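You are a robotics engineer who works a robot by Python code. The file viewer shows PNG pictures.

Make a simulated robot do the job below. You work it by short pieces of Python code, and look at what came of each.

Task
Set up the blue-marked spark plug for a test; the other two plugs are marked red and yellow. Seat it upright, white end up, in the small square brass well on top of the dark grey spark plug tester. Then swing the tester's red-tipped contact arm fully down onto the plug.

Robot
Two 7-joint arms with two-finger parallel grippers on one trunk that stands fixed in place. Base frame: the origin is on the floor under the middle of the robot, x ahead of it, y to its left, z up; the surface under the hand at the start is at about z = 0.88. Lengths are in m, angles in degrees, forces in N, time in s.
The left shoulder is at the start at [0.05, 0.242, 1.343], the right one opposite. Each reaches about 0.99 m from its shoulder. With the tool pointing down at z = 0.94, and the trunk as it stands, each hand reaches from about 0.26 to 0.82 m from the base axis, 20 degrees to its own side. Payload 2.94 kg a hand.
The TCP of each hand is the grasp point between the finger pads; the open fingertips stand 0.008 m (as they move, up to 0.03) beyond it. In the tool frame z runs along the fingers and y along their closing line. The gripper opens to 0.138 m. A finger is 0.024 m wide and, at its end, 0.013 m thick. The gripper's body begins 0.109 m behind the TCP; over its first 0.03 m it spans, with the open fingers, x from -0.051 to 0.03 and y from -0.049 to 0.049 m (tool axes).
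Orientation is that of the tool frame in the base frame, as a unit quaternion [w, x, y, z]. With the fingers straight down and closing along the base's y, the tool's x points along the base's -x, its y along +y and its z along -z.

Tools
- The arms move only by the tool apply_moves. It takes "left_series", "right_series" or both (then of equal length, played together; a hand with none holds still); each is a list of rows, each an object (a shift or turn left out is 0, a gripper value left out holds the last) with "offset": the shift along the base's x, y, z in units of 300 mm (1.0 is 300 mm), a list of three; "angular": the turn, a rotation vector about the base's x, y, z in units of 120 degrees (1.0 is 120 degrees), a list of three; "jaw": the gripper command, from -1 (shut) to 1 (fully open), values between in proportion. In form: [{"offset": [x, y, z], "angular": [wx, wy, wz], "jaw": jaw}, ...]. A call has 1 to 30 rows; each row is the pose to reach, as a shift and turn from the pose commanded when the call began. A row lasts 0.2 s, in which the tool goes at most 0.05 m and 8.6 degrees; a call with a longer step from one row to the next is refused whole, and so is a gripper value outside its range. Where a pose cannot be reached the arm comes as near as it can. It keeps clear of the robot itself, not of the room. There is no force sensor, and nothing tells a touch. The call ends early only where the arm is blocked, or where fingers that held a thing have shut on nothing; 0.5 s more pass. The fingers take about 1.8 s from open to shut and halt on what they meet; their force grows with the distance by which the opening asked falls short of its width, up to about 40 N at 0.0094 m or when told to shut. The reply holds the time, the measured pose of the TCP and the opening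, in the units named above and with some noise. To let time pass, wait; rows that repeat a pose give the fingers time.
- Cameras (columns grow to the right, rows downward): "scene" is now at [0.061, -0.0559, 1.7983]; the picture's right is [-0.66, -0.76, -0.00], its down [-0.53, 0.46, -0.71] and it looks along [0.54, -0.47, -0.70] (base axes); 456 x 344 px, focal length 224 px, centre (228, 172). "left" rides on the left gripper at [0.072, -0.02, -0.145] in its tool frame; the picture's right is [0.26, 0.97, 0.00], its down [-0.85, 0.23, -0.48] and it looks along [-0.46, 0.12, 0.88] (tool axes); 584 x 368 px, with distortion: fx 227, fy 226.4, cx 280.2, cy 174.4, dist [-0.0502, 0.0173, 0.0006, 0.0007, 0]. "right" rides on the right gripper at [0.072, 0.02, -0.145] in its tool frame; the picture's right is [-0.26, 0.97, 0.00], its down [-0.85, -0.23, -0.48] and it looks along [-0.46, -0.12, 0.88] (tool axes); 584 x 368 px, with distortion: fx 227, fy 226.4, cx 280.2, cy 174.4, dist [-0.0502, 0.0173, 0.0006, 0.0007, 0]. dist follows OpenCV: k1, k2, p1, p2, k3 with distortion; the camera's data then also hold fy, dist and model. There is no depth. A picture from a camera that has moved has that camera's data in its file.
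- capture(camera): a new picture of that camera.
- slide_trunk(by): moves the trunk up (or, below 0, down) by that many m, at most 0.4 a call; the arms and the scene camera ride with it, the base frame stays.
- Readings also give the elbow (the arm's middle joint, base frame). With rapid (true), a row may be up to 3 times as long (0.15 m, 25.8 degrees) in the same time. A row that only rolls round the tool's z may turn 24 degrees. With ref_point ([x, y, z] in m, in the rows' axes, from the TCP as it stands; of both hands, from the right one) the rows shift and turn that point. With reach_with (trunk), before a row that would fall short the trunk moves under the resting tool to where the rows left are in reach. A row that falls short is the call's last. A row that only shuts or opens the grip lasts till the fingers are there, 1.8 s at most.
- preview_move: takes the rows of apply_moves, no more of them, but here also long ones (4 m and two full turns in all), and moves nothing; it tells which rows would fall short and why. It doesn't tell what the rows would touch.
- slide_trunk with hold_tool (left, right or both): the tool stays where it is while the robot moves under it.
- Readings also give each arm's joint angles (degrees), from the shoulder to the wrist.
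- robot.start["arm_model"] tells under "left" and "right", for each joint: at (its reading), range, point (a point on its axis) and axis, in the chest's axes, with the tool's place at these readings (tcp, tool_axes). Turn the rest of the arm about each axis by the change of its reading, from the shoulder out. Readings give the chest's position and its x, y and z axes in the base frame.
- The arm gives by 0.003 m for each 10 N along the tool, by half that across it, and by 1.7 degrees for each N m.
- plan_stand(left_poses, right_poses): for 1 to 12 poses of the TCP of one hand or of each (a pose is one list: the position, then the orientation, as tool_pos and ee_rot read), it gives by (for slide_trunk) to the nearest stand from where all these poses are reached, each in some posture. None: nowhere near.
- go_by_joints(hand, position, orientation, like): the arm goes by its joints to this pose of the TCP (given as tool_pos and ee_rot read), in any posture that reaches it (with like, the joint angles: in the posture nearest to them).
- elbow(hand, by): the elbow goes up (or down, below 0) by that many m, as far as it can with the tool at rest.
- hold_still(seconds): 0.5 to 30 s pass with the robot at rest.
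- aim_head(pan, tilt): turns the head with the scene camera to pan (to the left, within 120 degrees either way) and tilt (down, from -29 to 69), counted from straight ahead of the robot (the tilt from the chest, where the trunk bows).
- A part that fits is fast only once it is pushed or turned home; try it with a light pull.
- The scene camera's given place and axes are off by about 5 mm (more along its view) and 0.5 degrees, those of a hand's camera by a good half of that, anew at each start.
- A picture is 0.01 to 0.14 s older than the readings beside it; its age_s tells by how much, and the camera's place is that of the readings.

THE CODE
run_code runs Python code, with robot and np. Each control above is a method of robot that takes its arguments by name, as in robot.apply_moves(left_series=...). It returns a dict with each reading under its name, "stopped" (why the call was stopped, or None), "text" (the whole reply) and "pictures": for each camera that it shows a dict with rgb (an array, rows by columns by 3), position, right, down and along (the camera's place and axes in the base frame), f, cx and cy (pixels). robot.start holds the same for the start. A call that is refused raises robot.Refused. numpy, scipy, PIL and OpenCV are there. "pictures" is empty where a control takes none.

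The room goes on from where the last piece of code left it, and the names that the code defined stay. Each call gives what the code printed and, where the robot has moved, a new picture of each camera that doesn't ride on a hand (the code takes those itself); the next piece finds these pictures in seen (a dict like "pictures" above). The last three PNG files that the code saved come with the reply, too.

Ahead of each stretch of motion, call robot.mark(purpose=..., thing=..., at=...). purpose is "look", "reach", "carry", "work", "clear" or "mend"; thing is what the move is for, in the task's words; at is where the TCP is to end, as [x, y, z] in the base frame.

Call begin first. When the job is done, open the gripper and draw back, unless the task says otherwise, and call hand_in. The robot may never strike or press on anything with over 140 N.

Request:
begin()

```text
The code runs in /workdir/runs/start0.
time: 0.0
left_tool_pos: [0.6238, -0.006, 1.2889]
left_ee_rot: [0.0, -0.001, 1.0, 0.0]
left_width: 0.138
left_joint angles: [95.7, 25.2, -49.2, 73.7, 89.7, -115.2, 69.1]
left_elbow: [0.4223, 0.2511, 1.3968]
right_tool_pos: [0.4283, -0.5785, 1.2447]
right_ee_rot: [0.0, 0.0, 1.0, 0.0]
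right_width: 0.1378
right_joint angles: [-8.7, 116.8, 16.1, 102.2, 117.1, -89.3, 15.5]
right_elbow: [0.0682, -0.5807, 1.4926]
trunk travel left (down, up): [-0.492, 0.242]
chest position: [0.0075, -0.001, 1.321]
chest axes: [[0.9998, 0.0004, -0.0218], [-0.0004, 1.0, 0.0004], [0.0218, -0.0004, 0.9998]]
head pan, tilt: [-40.9, 44.5]
at 0 s; pictures: scene
```

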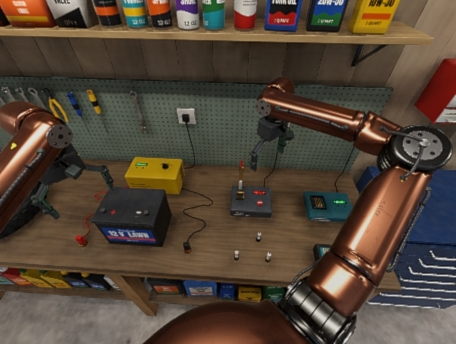

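```python
from PIL import Image
import cv2
print(robot.start.keys())
print(robot.start['arm_model'])
P={}
for c in ['scene','left','right']:
    r=robot.capture(camera=c)
    P[c]=r['pictures'][c]
    print({k:v for k,v in P[c].items() if k!='rgb'})
def up(p,name,box=None,s=3):
    im=Image.fromarray(p['rgb'])
    if box: im=im.crop(box)
    im.resize((im.width*s,im.height*s),Image.BICUBIC).save(name)
up(P['scene'],'a.png',(200,140,320,280),8)
up(P['right'],'b.png',None,2)
up(P['scene'],'c.png',None,3)
```

```text
dict_keys(['stopped', 'text', 'time', 'left_tool_pos', 'left_ee_rot', 'left_width', 'left_joint angles', 'left_elbow', 'right_tool_pos', 'right_ee_rot', 'right_width', 'right_joint angles', 'right_elbow', 'trunk travel left (down, up)', 'chest position', 'chest axes', 'head pan, tilt', 'pictures', 'arm_model'])
{'left': {'at': [95.75, 25.19, -49.15, 73.7, 89.72, -115.17, 69.13], 'range': [[-66.0, 170.0], [-23.0, 147.0], [-147.0, 147.0], [2.0, 144.0], [-164.0, 164.0], [-115.0, 115.0], [-172.0, 172.0]], 'point': [[0.0196, 0.1754, 0.0001], [0.0414, 0.2423, 0.023], [0.152, 0.254, 0.0383], [0.4115, 0.2523, 0.087], [0.4758, 0.1701, 0.1353], [0.6108, -0.0052, 0.2383], [0.612, -0.0052, 0.1833]], 'axis': [[0.0001, -0.9555, -0.2952], [-0.1004, -0.2937, 0.9506], [-0.9852, -0.1038, -0.1362], [0.1667, -0.3993, -0.9015], [-0.3141, 0.8452, -0.4325], [-0.9338, -0.3572, -0.0199], [-0.0214, 0.0004, 0.9998]], 'slides': [False, False, False, False, False, False, False], 'tcp': [0.6163, -0.0053, -0.0187], 'tool_axes': [[-0.9998, -0.0011, -0.0214], [-0.001, 1.0, -0.0005], [0.0214, -0.0004, -0.9998]]}, 'right': {'at': [-8.66, 116.8, 16.06, 102.16, 117.12, -89.28, 15.49], 'range': [[-66.0, 170.0], [-23.0, 147.0], [-147.0, 147.0], [2.0, 144.0], [-164.0, 164.0], [-115.0, 115.0], [-172.0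, 172.0]], 'point': [[0.0196, -0.1744, 0.0002], [0.0163, -0.2483, 0.0005], [0.0191, -0.3486, 0.0509], [0.0571, -0.5801, 0.1721], [0.171, -0.5776, 0.1877], [0.415, -0.5779, 0.1902], [0.4162, -0.5779, 0.1352]], 'axis': [[-0.0001, -0.9552, 0.2959], [-0.9886, 0.0446, 0.1436], [0.025, -0.893, 0.4494], [-0.1309, 0.4428, 0.887], [0.9636, 0.2674, 0.0088], [0.2673, -0.9636, 0.0065], [0.0222, -0.0005, -0.9998]], 'slides': [False, False, False, False, False, False, False], 'tcp': [0.4207, -0.578, -0.0668], 'tool_axes': [[-0.9998, -0.0003, -0.0222], [-0.0003, 1.0, -0.0005], [0.0222, -0.0005, -0.9998]]}}
{'position': array([ 0.061 , -0.0559,  1.7983]), 'right': array([-6.551e-01, -7.556e-01, -1.000e-04]), 'down': array([-0.5301,  0.4597, -0.7125]), 'along': array([ 0.5384, -0.4667, -0.7016]), 'f': 223.6, 'cx': 228.0, 'cy': 172.0, 'age_s': 0.037}
{'position': array([ 0.5519, -0.0251,  1.4331]), 'right': array([-2.642e-01,  9.645e-01,  5.000e-04]), 'down': array([0.8482, 0.2321, 0.4759]), 'along': array([ 0.4589,  0.1261, -0.8795]), 'f': 227.0, 'cx': 280.2, 'cy': 174.4, 'fy': 226.4, 'dist': array([-0.0502,  0.0173,  0.0006,  0.0007,  0.    ]), 'model': 'radial', 'age_s': 0.036}
{'position': array([ 0.3557, -0.56  ,  1.3894]), 'right': array([ 2.621e-01,  9.650e-01, -8.000e-04]), 'down': array([ 0.8489, -0.2302,  0.4759]), 'along': array([ 0.459 , -0.1255, -0.8795]), 'f': 227.0, 'cx': 280.2, 'cy': 174.4, 'fy': 226.4, 'dist': array([-0.0502,  0.0173,  0.0006,  0.0007,  0.    ]), 'model': 'radial', 'age_s': 0.03}
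at 0 s; pictures: a.png, b.png, c.png
```

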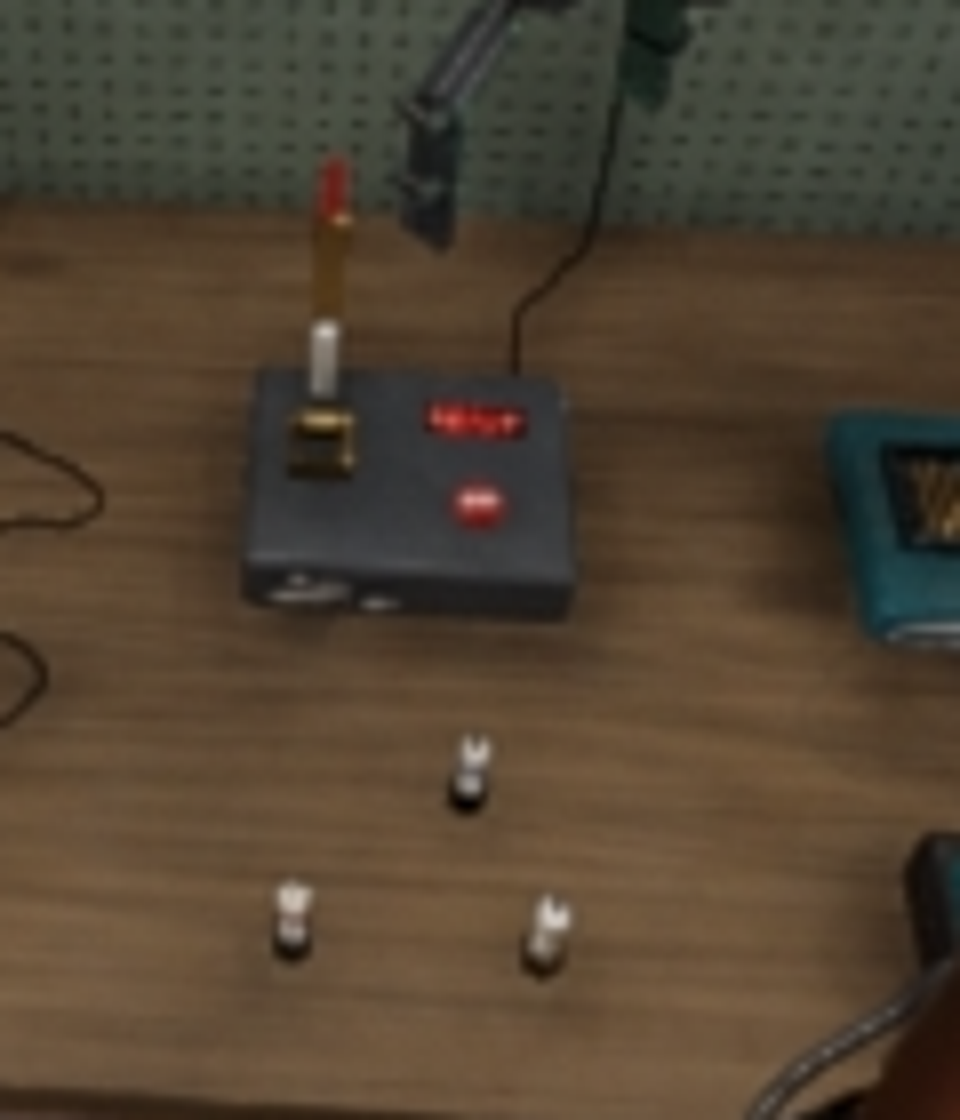

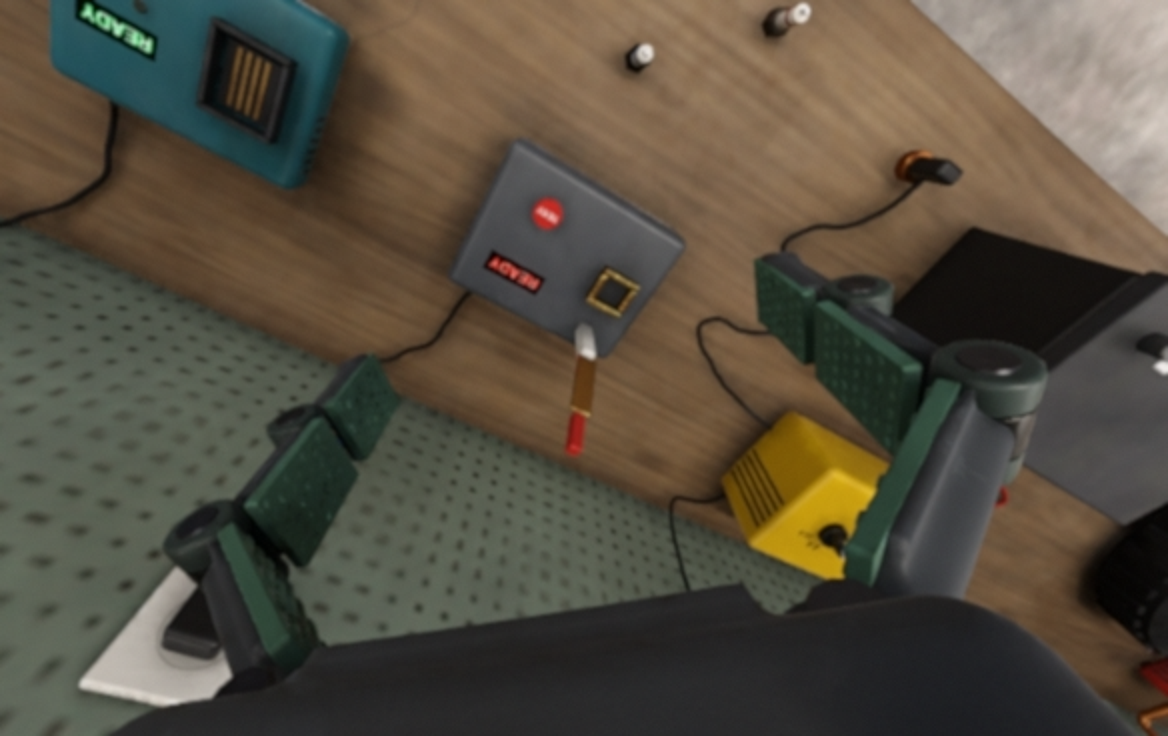

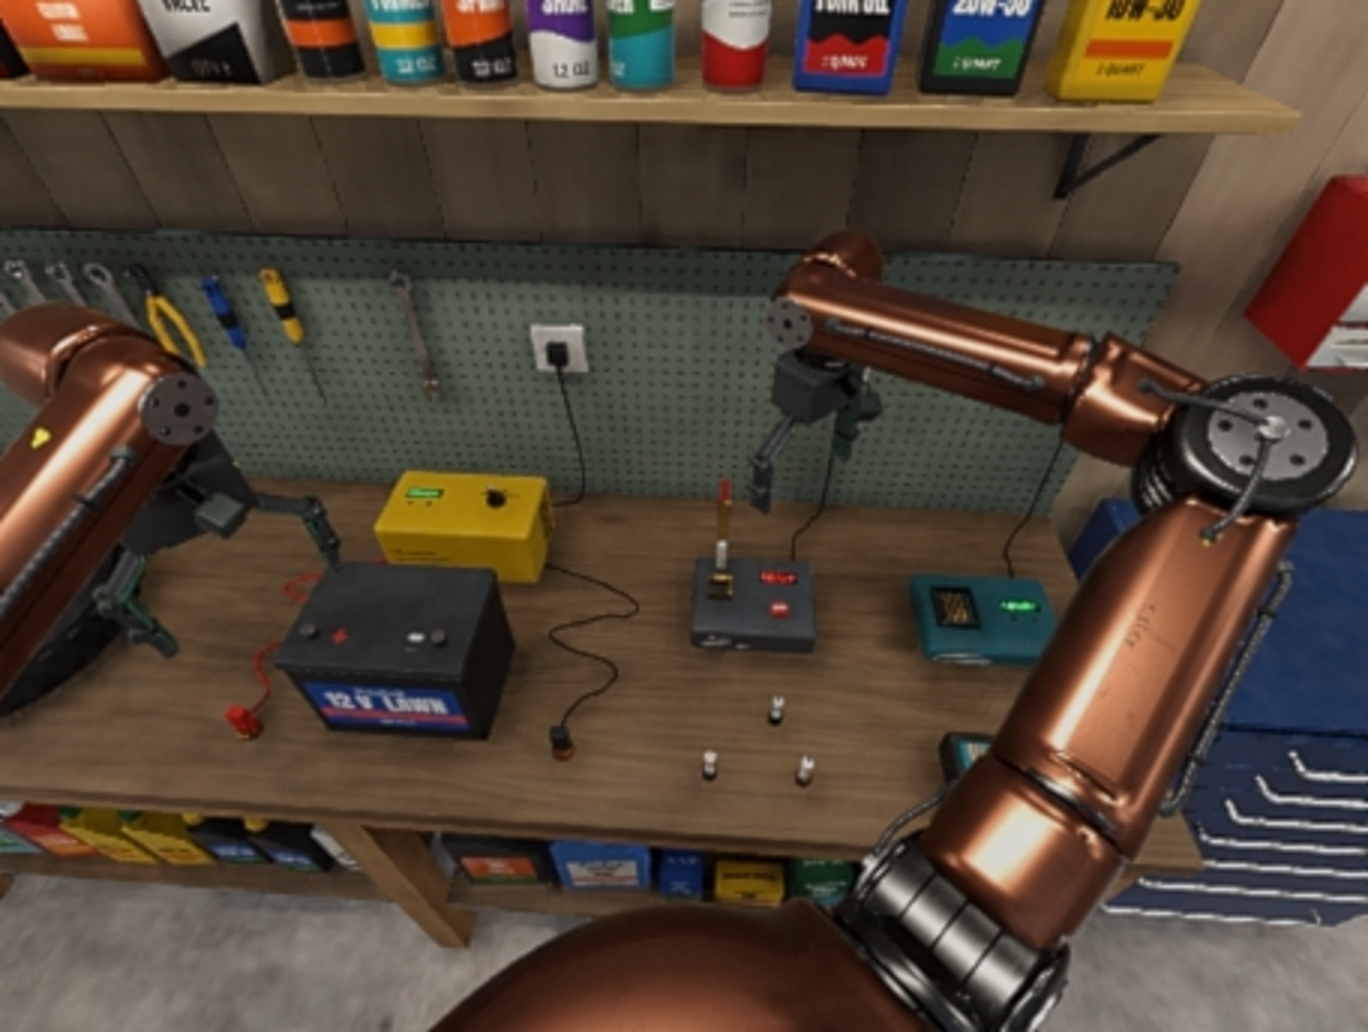

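```python
from scipy.spatial.transform import Rotation as Rot
def cap(c,n=8):
    ims=[];ps=[]
    for i in range(n):
        p=robot.capture(camera=c)['pictures'][c]; ims.append(p['rgb'].astype(float)); ps.append(p)
    p=dict(p); p['rgbf']=np.mean(ims,0); p['rgb']=np.clip(p['rgbf']+.5,0,255).astype(np.uint8)
    for k in ['position','right','down','along']:
        p[k]=np.mean([q[k] for q in ps],0)
    return p
def Kd(p):
    K=np.array([[p['f'],0,p['cx']],[0,p.get('fy',p['f']),p['cy']],[0,0,1.]])
    return K,np.array(p.get('dist',np.zeros(5)),float)
def ray(p,u,v):
    K,d=Kd(p)
    x,y=cv2.undistortPoints(np.array([[[u,v]]],float),K,d)[0,0]
    r=x*p['right']+y*p['down']+p['along']
    return p['position'],r/np.linalg.norm(r)
def onz(p,u,v,z):
    o,r=ray(p,u,v); return o+r*(z-o[2])/r[2]
def proj(p,X):
    X=np.atleast_2d(X).astype(float)
    R=np.array([p['right'],p['down'],p['along']])
    Xc=(X-p['position'])@R.T
    K,d=Kd(p)
    return cv2.projectPoints(Xc,np.zeros(3),np.zeros(3),K,d)[0][:,0]
def tri(obs):
    A=np.zeros((3,3));b=np.zeros(3)
    for p,u,v in obs:
        o,r=ray(p,u,v);M=np.eye(3)-np.outer(r,r);A+=M;b+=M@o
    X=np.linalg.solve(A,b)
    return X,[np.round(proj(p,X)[0]-[u,v],1) for p,u,v in obs]
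np.set_printoptions(precision=4,suppress=True)
S0=cap('scene',16);R0=cap('right',16);L0=cap('left',8)
up(S0,'a.png',(226,224,282,268),18)
up(R0,'b.png',(300,0,420,50),10)
up(R0,'c.png',(215,60,355,240),6)
```

```text
at 0 s; pictures: a.png, b.png, c.png
```

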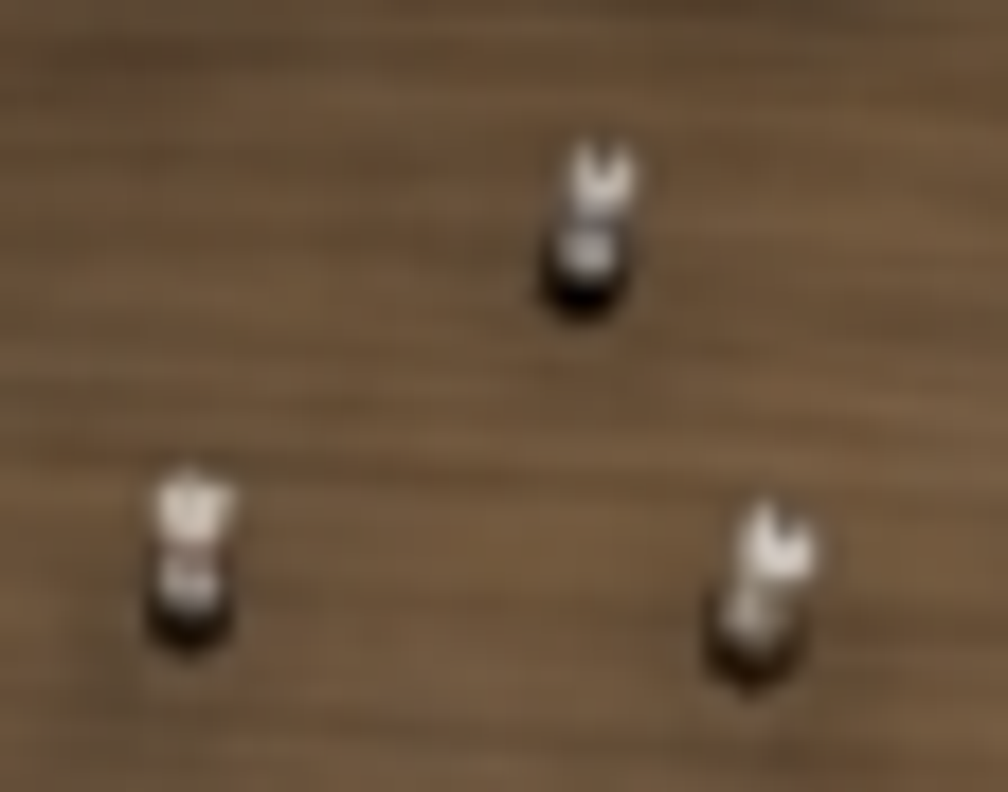

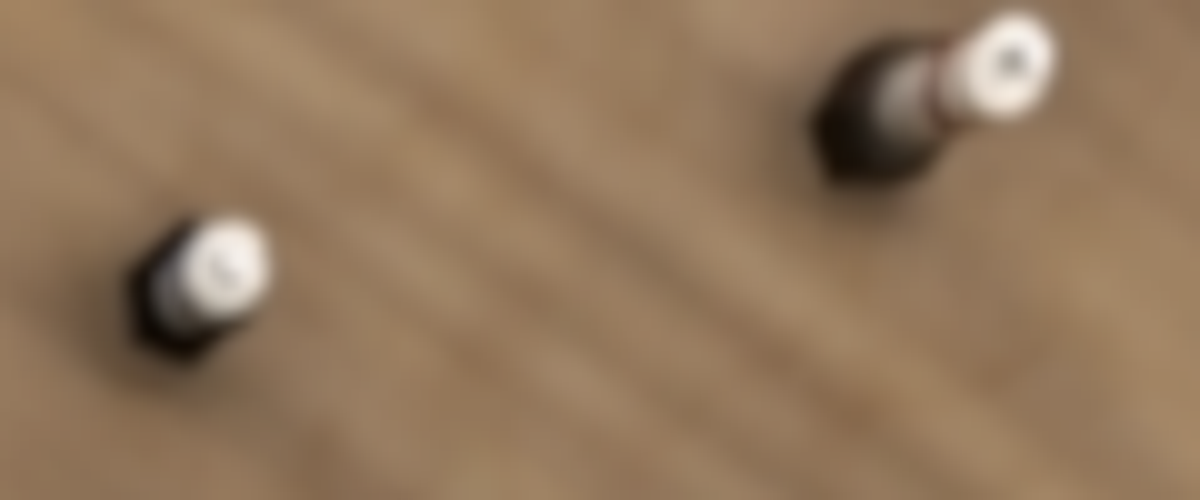

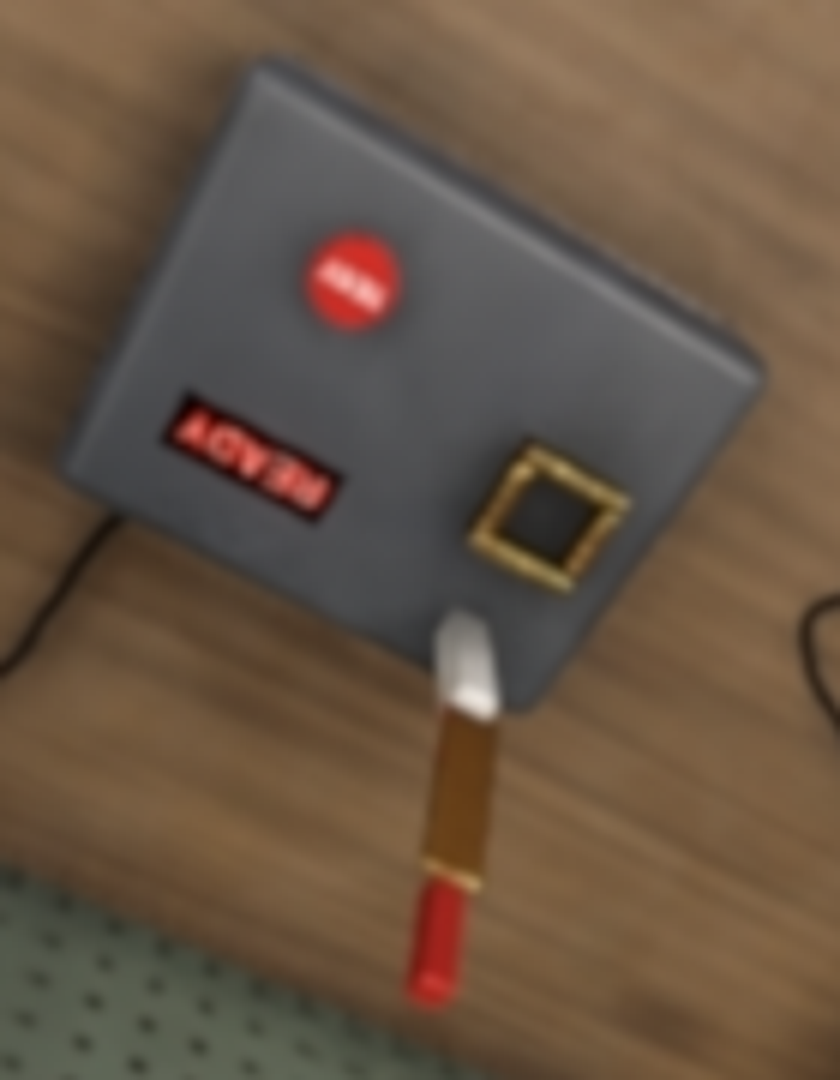

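```python
def s8(x,y): return (S0,200+x/8,140+y/8)
def s18(x,y): return (S0,226+x/18,224+y/18)
def r10(x,y): return (R0,300+x/10,y/10)
def r6(x,y): return (R0,215+x/6,60+y/6)
F={'blue top':[s18(603,168),r10(228,265)],'blue base':[s18(582,280),r10(178,305)],
'red top':[s18(193,498),r10(1010,62)],'red base':[s18(188,615),r10(865,130)],
'well':[s8(323,438),r6(551,515)],'post top':[s8(326,328),r6(478,703)],
'tip':[s8(336,162),r6(432,990)],'brass end':[s8(335,220),r6(452,875)],
'button':[s8(480,500),r6(353,283)],'c FL':[s8(247,560),r6(760,380)],'c FR':[s8(575,578),r6(258,75)],'c BR':[s8(560,378),r6(62,470)],'c BL':[s8(260,370),r6(530,712)],'post base':[s8(323,392),r6(462,630)]}
for k,v in F.items(): print(k,*tri(v))
print(onz(*s18(750,650),0.88))
for q in [(530,440),(632,500),(568,592),(470,540)]: print(onz(*r6(*q),0.955))
```

```text
blue top [ 0.3395 -0.4797  0.953 ] [array([1.3, 0.4]), array([2.1, 2.7])]
blue base [ 0.3405 -0.4805  0.8987] [array([1.1, 0.4]), array([1.8, 2.2])]
red top [ 0.3433 -0.3528  0.9506] [array([1.2, 0.6]), array([1.7, 2.9])]
red base [ 0.344  -0.3526  0.8926] [array([0.9, 0.5]), array([1.2, 2. ])]
well [ 0.5337 -0.5507  0.9691] [array([1.1, 0.9]), array([1.6, 2.9])]
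post top [ 0.5758 -0.5888  1.0048] [array([0.8, 0.8]), array([1. , 2.6])]
tip [ 0.6041 -0.6156  1.1042] [array([0.4, 0.9]), array([0.3, 2.8])]
brass end [ 0.5903 -0.6047  1.0741] [array([0.6, 0.9]), array([0.7, 2.9])]
button [ 0.4437 -0.5924  0.9648] [array([1.2, 0.5]), array([2.1, 2.6])]
c FL [ 0.5146 -0.4721  0.9396] [array([0.9, 0.7]), array([1.1, 2.2])]
c FR [ 0.3789 -0.6041  0.9479] [array([1.1, 0.2]), array([2.2, 2.1])]
c BR [ 0.4772 -0.7012  0.9632] [array([1.3, 0.4]), array([2.4, 2.3])]
c BL [ 0.6208 -0.5758  0.9389] [array([0.6, 0.7]), array([0.7, 1.9])]
post base [ 0.5784 -0.5919  0.9425] [array([0.7, 0.6]), array([0.9, 2. ])]
[ 0.2604 -0.4481  0.88  ]
[ 0.5047 -0.5533  0.955 ]
[ 0.5343 -0.5245  0.955 ]
[ 0.5623 -0.5524  0.955 ]
[ 0.5342 -0.5809  0.955 ]
at 0 s; pictures: none, as the robot has not moved
```

```python
def q2R(q): return Rot.from_quat([q[1],q[2],q[3],q[0]])
def R2q(R): x,y,z,w=R.as_quat(); return [w,x,y,z]
RD=q2R([0,0,1,0])
def yawR(a): return Rot.from_euler('z',a,degrees=True)*RD
cmd={'p':np.array(robot.start['right_tool_pos'],float),'R':q2R(robot.start['right_ee_rot']),'j':1.0}
def jaw(w): return float(np.clip(w/0.138*2-1,-1,1))
def rows_from(poses):
    rows=[]
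    for p,R,j in poses:
        r={'offset':[float(x) for x in (np.array(p)-cmd['p'])/0.3],'angular':[float(x) for x in (R*cmd['R'].inv()).as_rotvec(degrees=True)/120]}
        if j is not None: r['jaw']=float(j)
        rows.append(r)
    return rows
def ease(t): return 0.5*t+0.5*(3*t*t-2*t**3)
def line(p,R=None,j=None,n=5,start=None):
    p0,R0_,j0=start or (cmd['p'],cmd['R'],cmd['j'])
    R=R0_ if R is None else R
    rv=(R*R0_.inv()).as_rotvec(); out=[]
    for i in range(1,n+1):
        s=ease(i/n)
        out.append((p0+(np.array(p)-p0)*s,Rot.from_rotvec(rv*s)*R0_,None if j is None else j0+(j-j0)*i/n))
    return out
last=None
def go(poses,**kw):
    global last
    r=robot.apply_moves(right_series=rows_from(poses),**kw)
    cmd['p']=np.array(poses[-1][0],float);cmd['R']=poses[-1][1]
    for q in poses:
        if q[2] is not None: cmd['j']=q[2]
    last=r
    print('stopped',r['stopped'],'t',r['time'],'pos',r['right_tool_pos'],'err',np.array(r['right_tool_pos'])-cmd['p'],'rot err',(q2R(r['right_ee_rot'])*cmd['R'].inv()).as_rotvec(degrees=True),'w',r['right_width'],r['right_joint angles'],r['right_elbow'])
    if r['stopped']: print(r['text'])
    return r
def prev(poses): print(robot.preview_move(right_series=rows_from(poses))['text'])
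print('wall',onz(S0,250,167,0.88),onz(S0,310,170,0.88))
RG=yawR(-45)
a=line([0.335,-0.475,1.02],RG,jaw(0.055),9)
prev(a+[([0.34,-0.48,0.93],RG,None),([0.34,-0.48,1.05],RG,None),([0.534,-0.552,1.05],RG,None),([0.534,-0.552,0.99],RG,None)])
```

```text
wall [ 0.7116 -0.7943  0.88  ] [ 0.4611 -1.0437  0.88  ]
every row is in reach
at 0 s; pictures: scene
```

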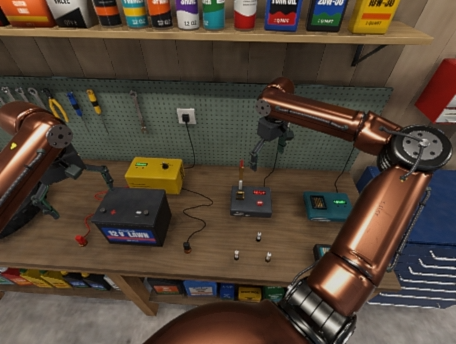

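```python
robot.mark(purpose='reach',thing='blue-marked spark plug',at=[0.34,-0.48,0.935])
go(line([0.339,-0.479,1.01],RG,jaw(0.055),10))
R1=cap('right',12);S1=cap('scene',8)
up(R1,'a.png',None,2)
print(proj(R1,[[0.34,-0.48,0.95],[0.34,-0.48,0.88]]))
```

```text
stopped None t 2.5 pos [0.3385, -0.4808, 1.0097] err [-0.0005 -0.0018 -0.0003] rot err [-0.0439 -0.1059  0.0776] w 0.0546 [-18.8, 88.1, 8.7, 135.2, 82.0, -83.1, 84.7] [0.0118, -0.6244, 1.3104]
[[281.2182 141.7496]
 [280.934  121.9433]]
at 2 s; pictures: scene, a.png
```

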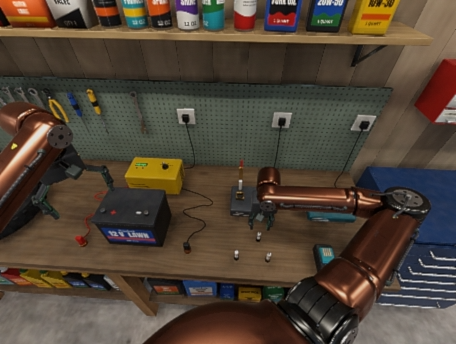

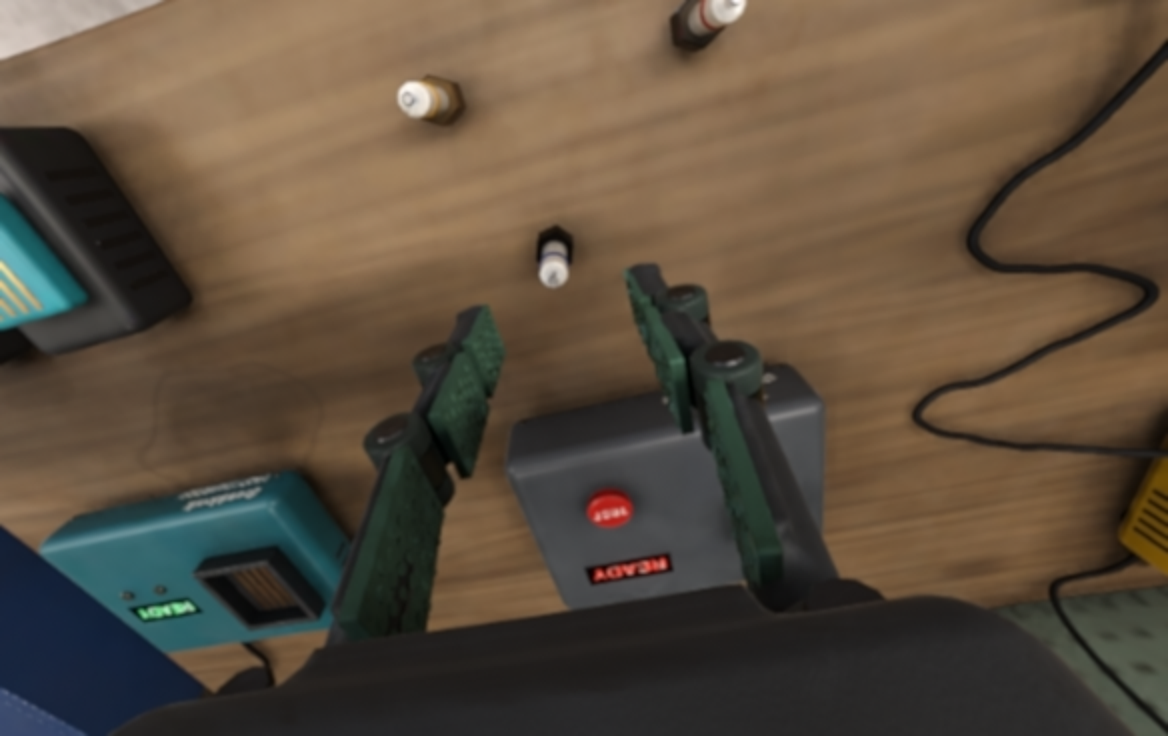

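```python
def upg(p,name,box,s,g=1.0):
    a=np.clip(p['rgbf']/255,0,1)**g*255
    a=a[box[1]:box[3],box[0]:box[2]].astype(np.float32)
    a=cv2.resize(a,None,fx=s,fy=s,interpolation=cv2.INTER_CUBIC)
    im=Image.fromarray(np.clip(a,0,255).astype(np.uint8)); im.save(name); return im
upg(R1,'a.png',(255,105,300,150),20,0.6)
upg(R1,'b.png',(190,0,390,70),7,0.7)
upg(R1,'c.png',(240,170,430,320),6,0.8)
print({k:v for k,v in R1.items() if 'rgb' not in k})
print(robot.capture(camera='right')['text'])
```

```text
{'position': array([ 0.3016, -0.4153,  1.1546]), 'right': array([0.8679, 0.4967, 0.0011]), 'down': array([ 0.4365, -0.7637,  0.4757]), 'along': array([ 0.2371, -0.4124, -0.8796]), 'f': 227.0, 'cx': 280.2, 'cy': 174.4, 'fy': 226.4, 'dist': array([-0.0502,  0.0173,  0.0006,  0.0007,  0.    ]), 'model': 'radial', 'age_s': 0.029}
taken
at 2 s; pictures: a.png, b.png, c.png
```

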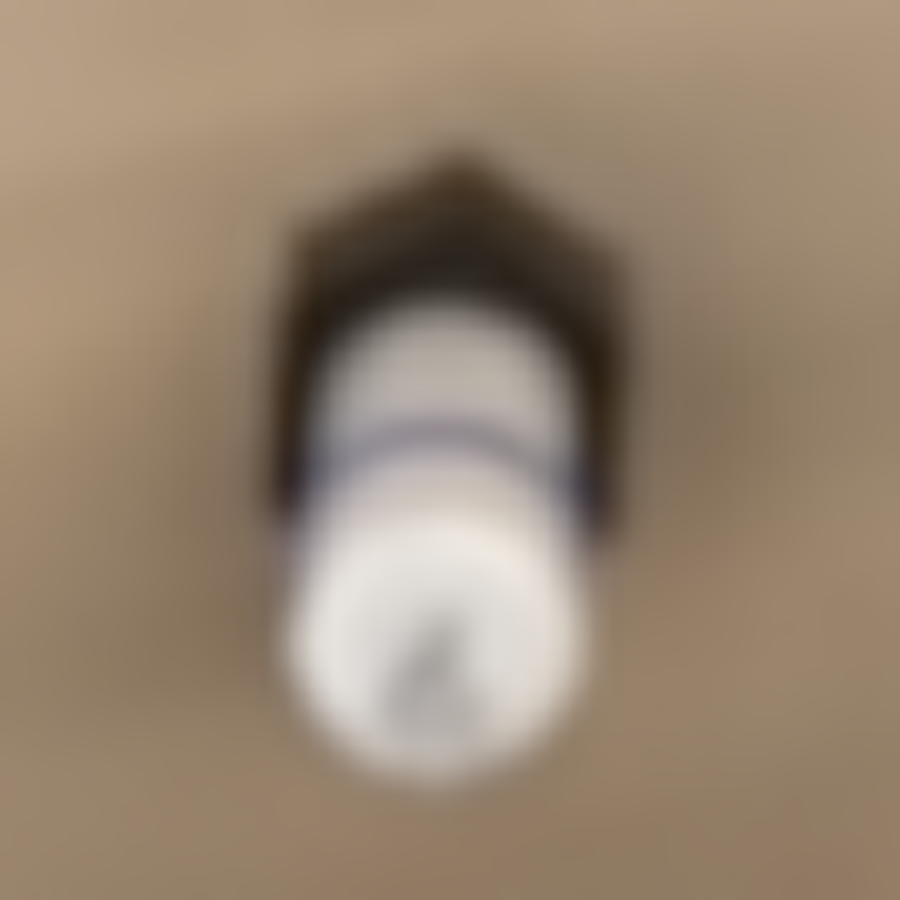

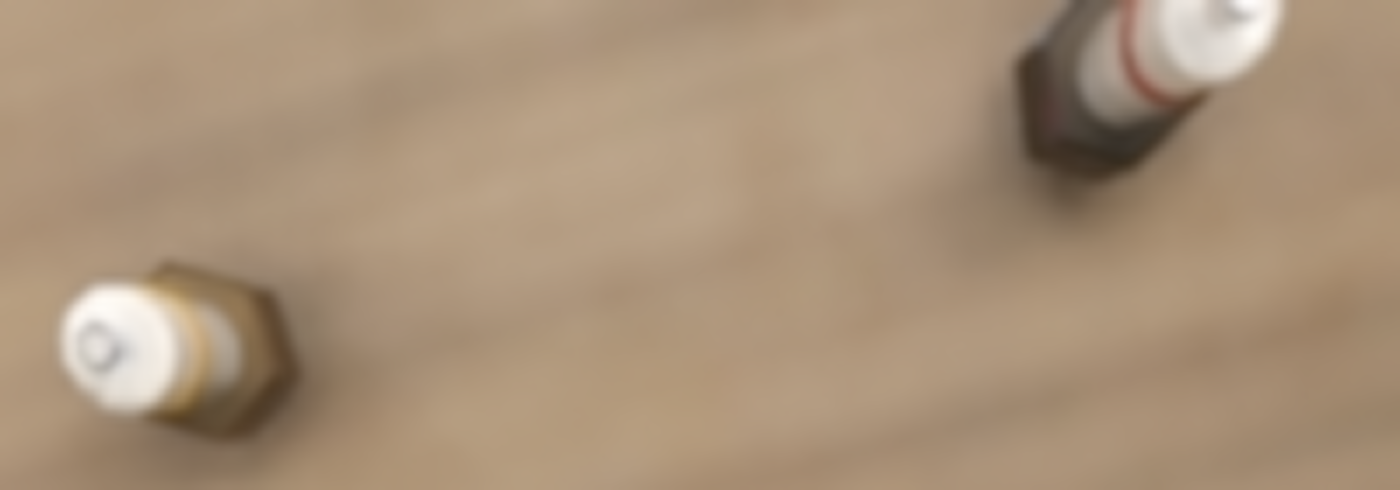

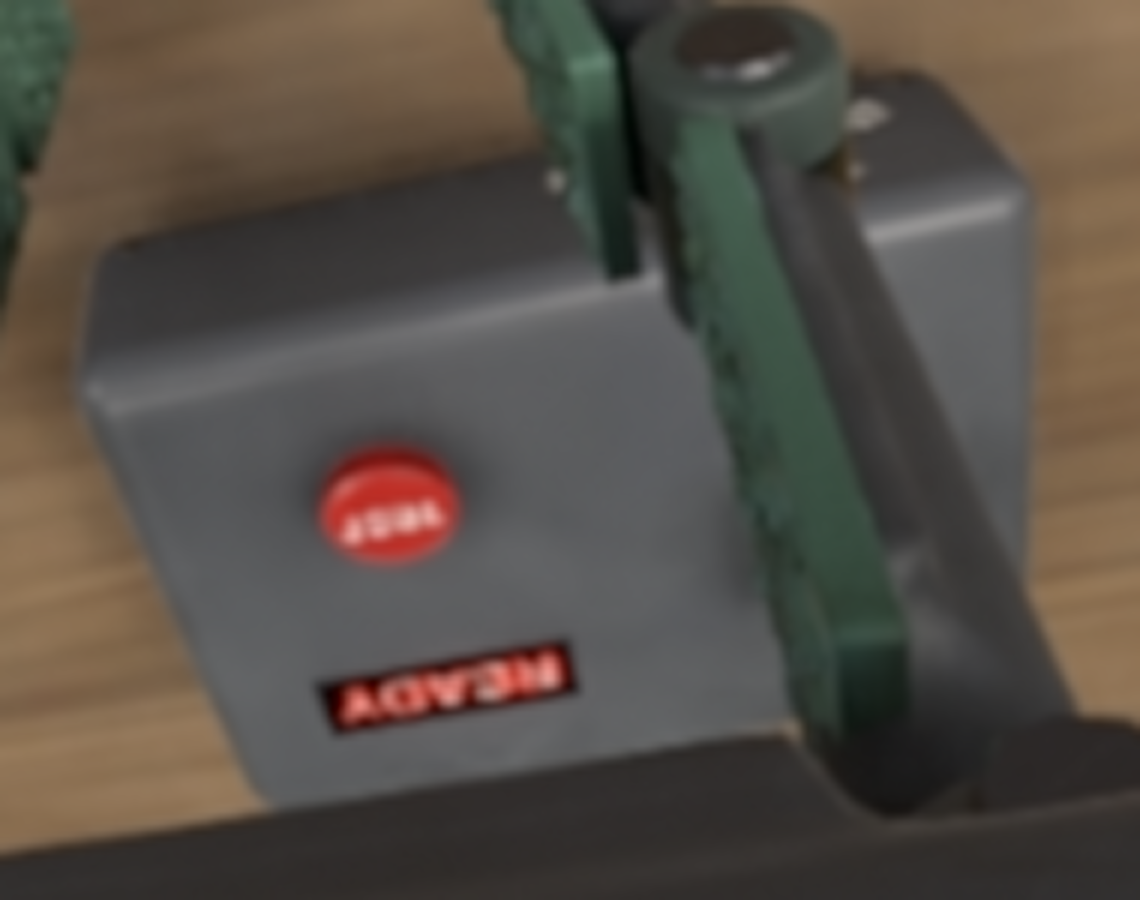

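```python
upg(R1,'a.png',(200,120,370,250),7,0.6)
upg(R0,'b.png',(110,165,220,290),8,0.6)
upg(R0,'c.png',(365,115,475,240),8,0.6)
def tool2w(t,pos,q): return np.array(pos)+q2R(q).apply(t)
st=robot.start
for sx in (1,-1):
  for sy in (1,-1):
    print(sx,sy,proj(R0,tool2w([sx*.012,sy*.069,0.008],st['right_tool_pos'],st['right_ee_rot'])),proj(R1,tool2w([sx*.012,sy*.0273,0.025],last['right_tool_pos'],last['right_ee_rot'])))
```

```text
1 1 [[373.6506 127.1502]] [[309.1098 134.457 ]]
1 -1 [[191.1991 173.0146]] [[242.9049 151.5743]]
-1 1 [[376.0971 157.6282]] [[315.1084 161.359 ]]
-1 -1 [[204.089  197.9864]] [[252.3615 176.5822]]
at 2 s; pictures: a.png, b.png, c.png
```

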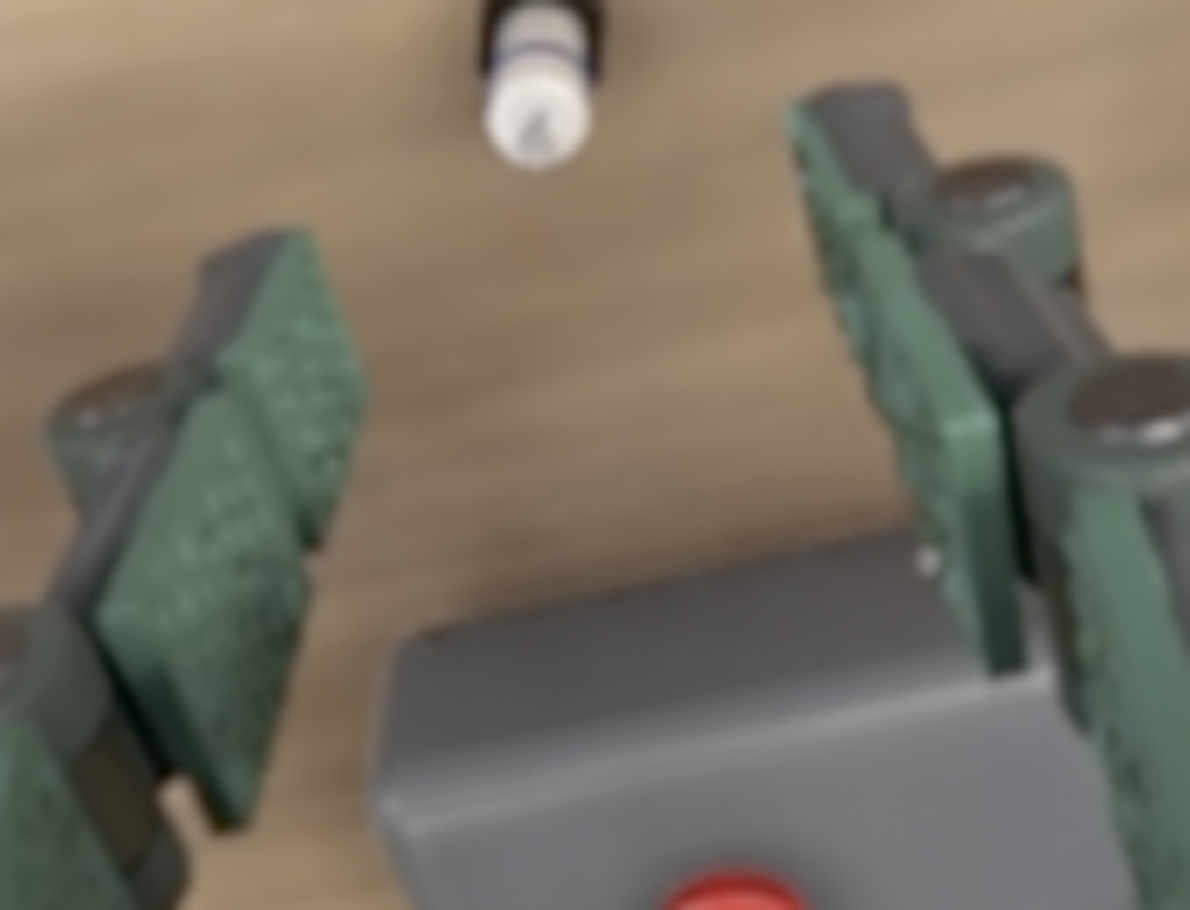

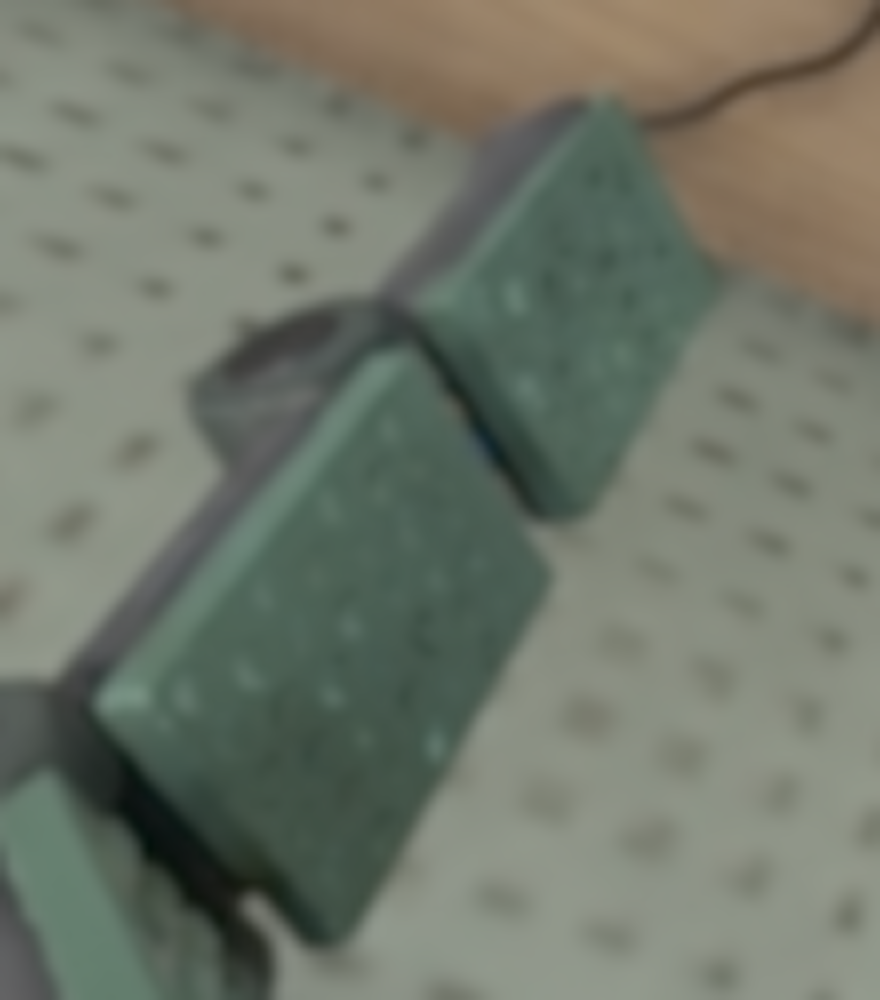

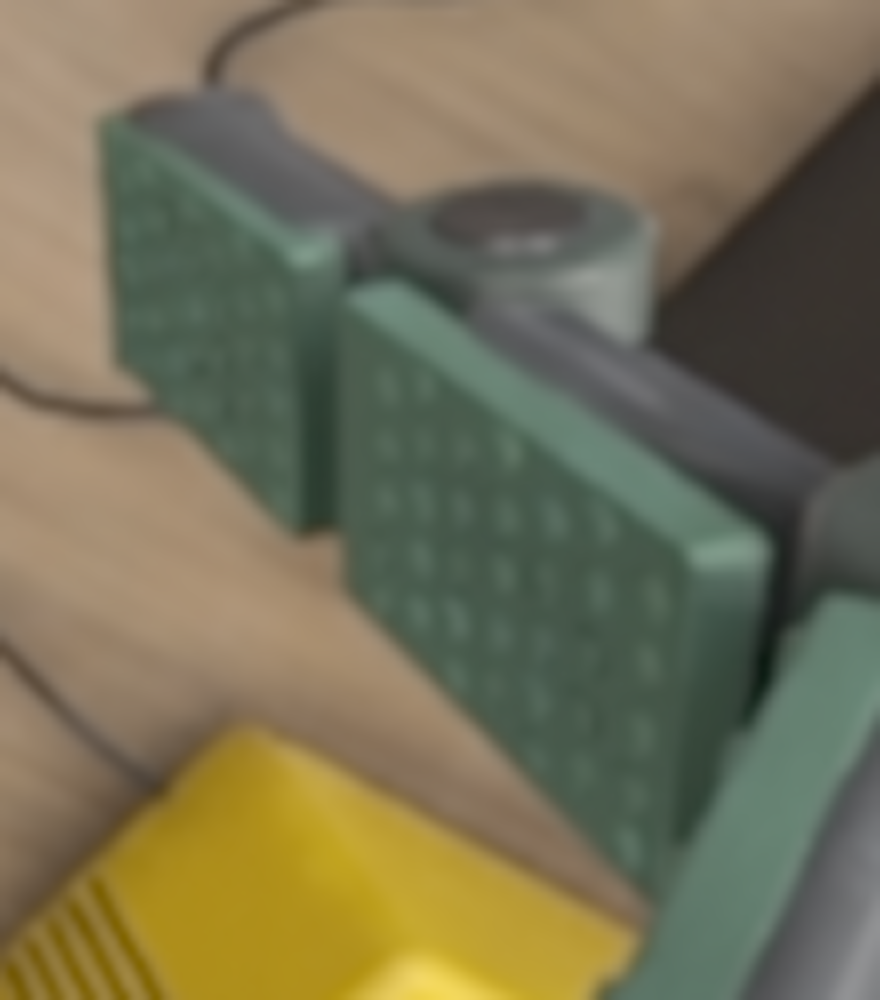

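```python
from scipy.optimize import least_squares
R0['cam']='h';R1['cam']='h';S0['cam']='s';S1['cam']='s'
# nominal camera in tool frame
Rt=q2R(last['right_ee_rot']);
T={'position':Rt.inv().apply(R1['position']-np.array(last['right_tool_pos'])),'right':Rt.inv().apply(R1['right']),'down':Rt.inv().apply(R1['down']),'along':Rt.inv().apply(R1['along']),'cam':'h'}
print(T)
Rt0=q2R(st['right_ee_rot']);print(Rt0.inv().apply(R0['position']-np.array(st['right_tool_pos'])),Rt0.inv().apply(R0['right']),Rt0.inv().apply(R0['along']))
for k in ['f','fy','cx','cy','dist']: T[k]=R1[k]
def corr(p,d):
    M=np.array([p['right'],p['down'],p['along']]).T
    q=dict(p); q['position']=p['position']+M@d[:3]
    M2=M@Rot.from_rotvec(d[3:6]).as_matrix()
    q['right'],q['down'],q['along']=M2.T
    return q
def a20(x,y): return (R1,255+x/20,105+y/20)
def a7(x,y): return (R1,190+x/7,y/7)
def a6(x,y): return (R1,240+x/6,170+y/6)
F={'blue wtop':[s18(602,175),r10(228,265),a20(436,645)],
'red wtop':[s18(193,502),r10(1005,63),a7(1222,22)],
'yel wtop':[s18(778,542),a7(122,347)],
'well':[s8(323,438),r6(551,515)],'post top':[s8(326,328),r6(478,703)],
'tip':[s8(336,162),r6(432,990)],'brass end':[s8(335,220),r6(452,875)],
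'button':[s8(480,500),r6(353,283),a6(390,515)],
'd1':[r6(187,391),a6(317,684)],'d2':[r6(346,476),a6(571,639)],'d3':[r6(320,526),a6(580,692)],'d4':[r6(161,443),a6(332,737)]}
FG=[ # (w, level, sx, sy, u, v)
(0,0,1,-1,110+607/8,165+92/8),(0,0,-1,-1,110+725/8,165+278/8),(0,0,1,1,365+103/8,115+122/8),(0,0,-1,1,365+115/8,115+360/8),
(0,1,1,-1,110+450/8,165+305/8),(0,1,-1,-1,110+582/8,165+520/8),(0,1,1,1,365+297/8,115+258/8),(0,1,-1,1,365+298/8,115+535/8),
(0,2,1,-1,110+148/8,165+700/8),(0,2,-1,-1,110+340/8,165+948/8),(0,2,1,1,365+695/8,115+555/8),(0,2,-1,1,365+655/8,115+920/8),
(1,0,1,-1,200+308/7,120+228/7),(1,0,-1,-1,200+370/7,120+395/7),(1,0,1,1,200+785/7,120+105/7),
(1,2,1,-1,200+145/7,120+612/7),(1,2,-1,-1,200+250/7,120+825/7),(1,2,1,1,200+950/7,120+428/7),(1,2,-1,1,200+990/7,120+678/7)]
W=[0.1378,0.0546]
def BA(F,FG,W,verbose=True):
    names=list(F); X0=np.concatenate([tri(F[k])[0] for k in names])
    nw=len(W)
    x0=np.concatenate([np.zeros(12),[0.011,0.011,0.012],[0.025,0.06],[0,0,0],[0.008]+[0.025]*(nw-1),X0])
    o=20+nw
    def res(x):
        d={'h':x[:6],'s':x[6:12]};r=[x[:3]/0.003,x[3:6]/np.radians(.3),x[6:9]/np.array([.005,.005,.01]),x[9:12]/np.radians(.5)]
        r+=[(x[12:15]-0.0115)/0.001,x[17:20]/0.001,[(x[20]-0.008)/0.0015]]
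        Tc=corr(T,d['h'])
        for w,l,sx,sy,u,v in FG:
            z=x[20+w]-[0,x[15],x[16]][l]
            r.append((proj(Tc,[sx*x[12+l],sy*(W[w]/2+x[17+l]),z])[0]-[u,v])/0.8)
        for i,k in enumerate(names):
            for p,u,v in F[k]:
                r.append((proj(corr(p,d[p['cam']]),x[o+3*i:o+3+3*i])[0]-[u,v])/0.4)
        return np.concatenate(r)
    s=least_squares(res,x0,x_scale=0.001,loss='soft_l1')
    x=s.x;C=np.linalg.inv(s.jac.T@s.jac);sd=np.sqrt(np.diag(C))
    pts={k:x[o+3*i:o+3*i+3] for i,k in enumerate(names)}
    if verbose:
        print('cost',s.cost,'hand',x[:3],np.degrees(x[3:6]),'scene',x[6:9],np.degrees(x[9:12]),'fingers',x[12:o])
        for i,k in enumerate(names): print(k,pts[k],sd[o+3*i:o+3*i+3],[np.round(proj(corr(p,{'h':x[:6],'s':x[6:12]}[p['cam']]),pts[k])[0]-[u,v],1).tolist() for p,u,v in F[k]])
    return x[:6],x[6:12],pts
dh,ds,pts=BA(F,FG,W)
```

```text
{'position': array([ 0.0721,  0.0204, -0.145 ]), 'right': array([-0.2638,  0.9646,  0.0001]), 'down': array([-0.8492, -0.2322, -0.4743]), 'along': array([-0.4575, -0.1253,  0.8804]), 'cam': 'h'}
[ 0.0726  0.0185 -0.1447] [-0.2621  0.965   0.0008] [-0.459  -0.1255  0.8795]
cost 15.85522977520041 hand [-0.0018 -0.0019  0.0058] [-0.0549  0.1554 -0.2124] scene [ 0.0019  0.0016 -0.0014] [-0.4605  0.3646 -0.0382] fingers [0.0113 0.0113 0.0114 0.0325 0.0722 0.0004 0.0017 0.0025 0.007  0.0283]
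blue wtop [ 0.3349 -0.4824  0.9359] [0.0005 0.0008 0.0029] [[0.1, 0.0], [-0.0, -0.0], [0.0, -0.0]]
red wtop [ 0.339  -0.3541  0.9374] [0.0007 0.0009 0.0039] [[0.1, -0.1], [0.4, 0.4], [-0.2, -0.0]]
yel wtop [ 0.2473 -0.4441  0.9382] [0.0011 0.0008 0.0047] [[-0.1, 0.0], [-0.0, 0.0]]
well [ 0.5293 -0.5533  0.96  ] [0.0025 0.0012 0.0059] [[0.2, 0.2], [0.0, 0.1]]
post top [ 0.5702 -0.5902  0.9997] [0.0035 0.0014 0.0064] [[-0.1, -0.1], [-0.0, -0.1]]
tip [ 0.5936 -0.6142  1.105 ] [0.0048 0.0016 0.006 ] [[-0.0, -0.1], [-0.0, -0.0]]
brass end [ 0.5819 -0.6046  1.0725] [0.0042 0.0014 0.006 ] [[-0.0, -0.0], [-0.0, -0.0]]
button [ 0.4415 -0.5974  0.9471] [0.0008 0.0012 0.0025] [[-0.0, 0.3], [-0.1, -0.0], [0.0, 0.0]]
d1 [ 0.4627 -0.6607  0.9405] [0.0009 0.0014 0.0025] [[0.0, 0.0], [-0.0, -0.0]]
d2 [ 0.5055 -0.6174  0.9405] [0.0012 0.0015 0.0026] [[0.2, 0.2], [-0.2, 0.0]]
d3 [ 0.5198 -0.6319  0.9405] [0.0013 0.0016 0.0027] [[-0.3, -0.2], [0.2, -0.0]]
d4 [ 0.4765 -0.6752  0.9413] [0.0012 0.0018 0.0026] [[-0.3, -0.3], [0.3, 0.0]]
at 2 s; pictures: none, as the robot has not moved
```

```python
R1c=corr(R1,dh);R0c=corr(R0,dh);S0c=corr(S0,ds)
for z in (0.875,0.88,0.885):
    V=[onz(R1c,*a20(*q)[1:],z) for q in [(290,222),(462,143),(628,252)]]
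    print(z,V,'centre',V[0]+V[2]-V[1],'AF',np.linalg.norm(V[0]-V[2]),np.degrees(np.arctan2(*(V[2]-V[0])[[1,0]])))
    V=[onz(R1c,*a7(*q)[1:],z) for q in [(275,290),(302,378),(243,441)]]
    print('  yel',V[0]+V[2]-V[1],np.linalg.norm(V[0]-V[2]))
print('white dia',np.linalg.norm(onz(R1c,*a20(288,645)[1:],.937)-onz(R1c,*a20(586,645)[1:],.937)))
for q in [(530,440),(632,500),(568,592),(470,540)]: print(onz(R0c,*r6(*q)[1:],0.96))
for i in range(3):
    r=robot.capture(camera='right');print(r['pictures']['right']['position'],[k for k in r])
upg(R0,'a.png',(285,125,330,185),18,0.7)
upg(S0,'b.png',(228,155,255,205),20,0.7)
```

```text
0.875 [array([ 0.3238, -0.4822,  0.875 ]), array([ 0.3305, -0.4729,  0.875 ]), array([ 0.3424, -0.4736,  0.875 ])] centre [ 0.3358 -0.4829  0.875 ] AF 0.02050475082659772 24.86463206968394
  yel [ 0.2443 -0.4463  0.875 ] 0.021994906759564236
0.88 [array([ 0.3234, -0.481 ,  0.88  ]), array([ 0.3299, -0.4719,  0.88  ]), array([ 0.3417, -0.4726,  0.88  ])] centre [ 0.3352 -0.4817  0.88  ] AF 0.020130051207204097 24.86463206968388
  yel [ 0.2453 -0.4457  0.88  ] 0.02159297633567846
0.885 [array([ 0.323 , -0.4798,  0.885 ]), array([ 0.3294, -0.4709,  0.885 ]), array([ 0.3409, -0.4715,  0.885 ])] centre [ 0.3345 -0.4805  0.885 ] AF 0.01975535158781042 24.864632069683882
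  yel [ 0.2463 -0.4452  0.885 ] 0.021191045911792623
white dia 0.01453063536664788
[ 0.502  -0.5547  0.96  ]
[ 0.5307 -0.5265  0.96  ]
[ 0.5581 -0.5536  0.96  ]
[ 0.5309 -0.5814  0.96  ]
[ 0.3016 -0.4153  1.1546] ['stopped', 'text', 'taken', 'pictures']
[ 0.3016 -0.4153  1.1546] ['stopped', 'text', 'taken', 'pictures']
[ 0.3016 -0.4153  1.1546] ['stopped', 'text', 'taken', 'pictures']
at 2 s; pictures: a.png, b.png
```

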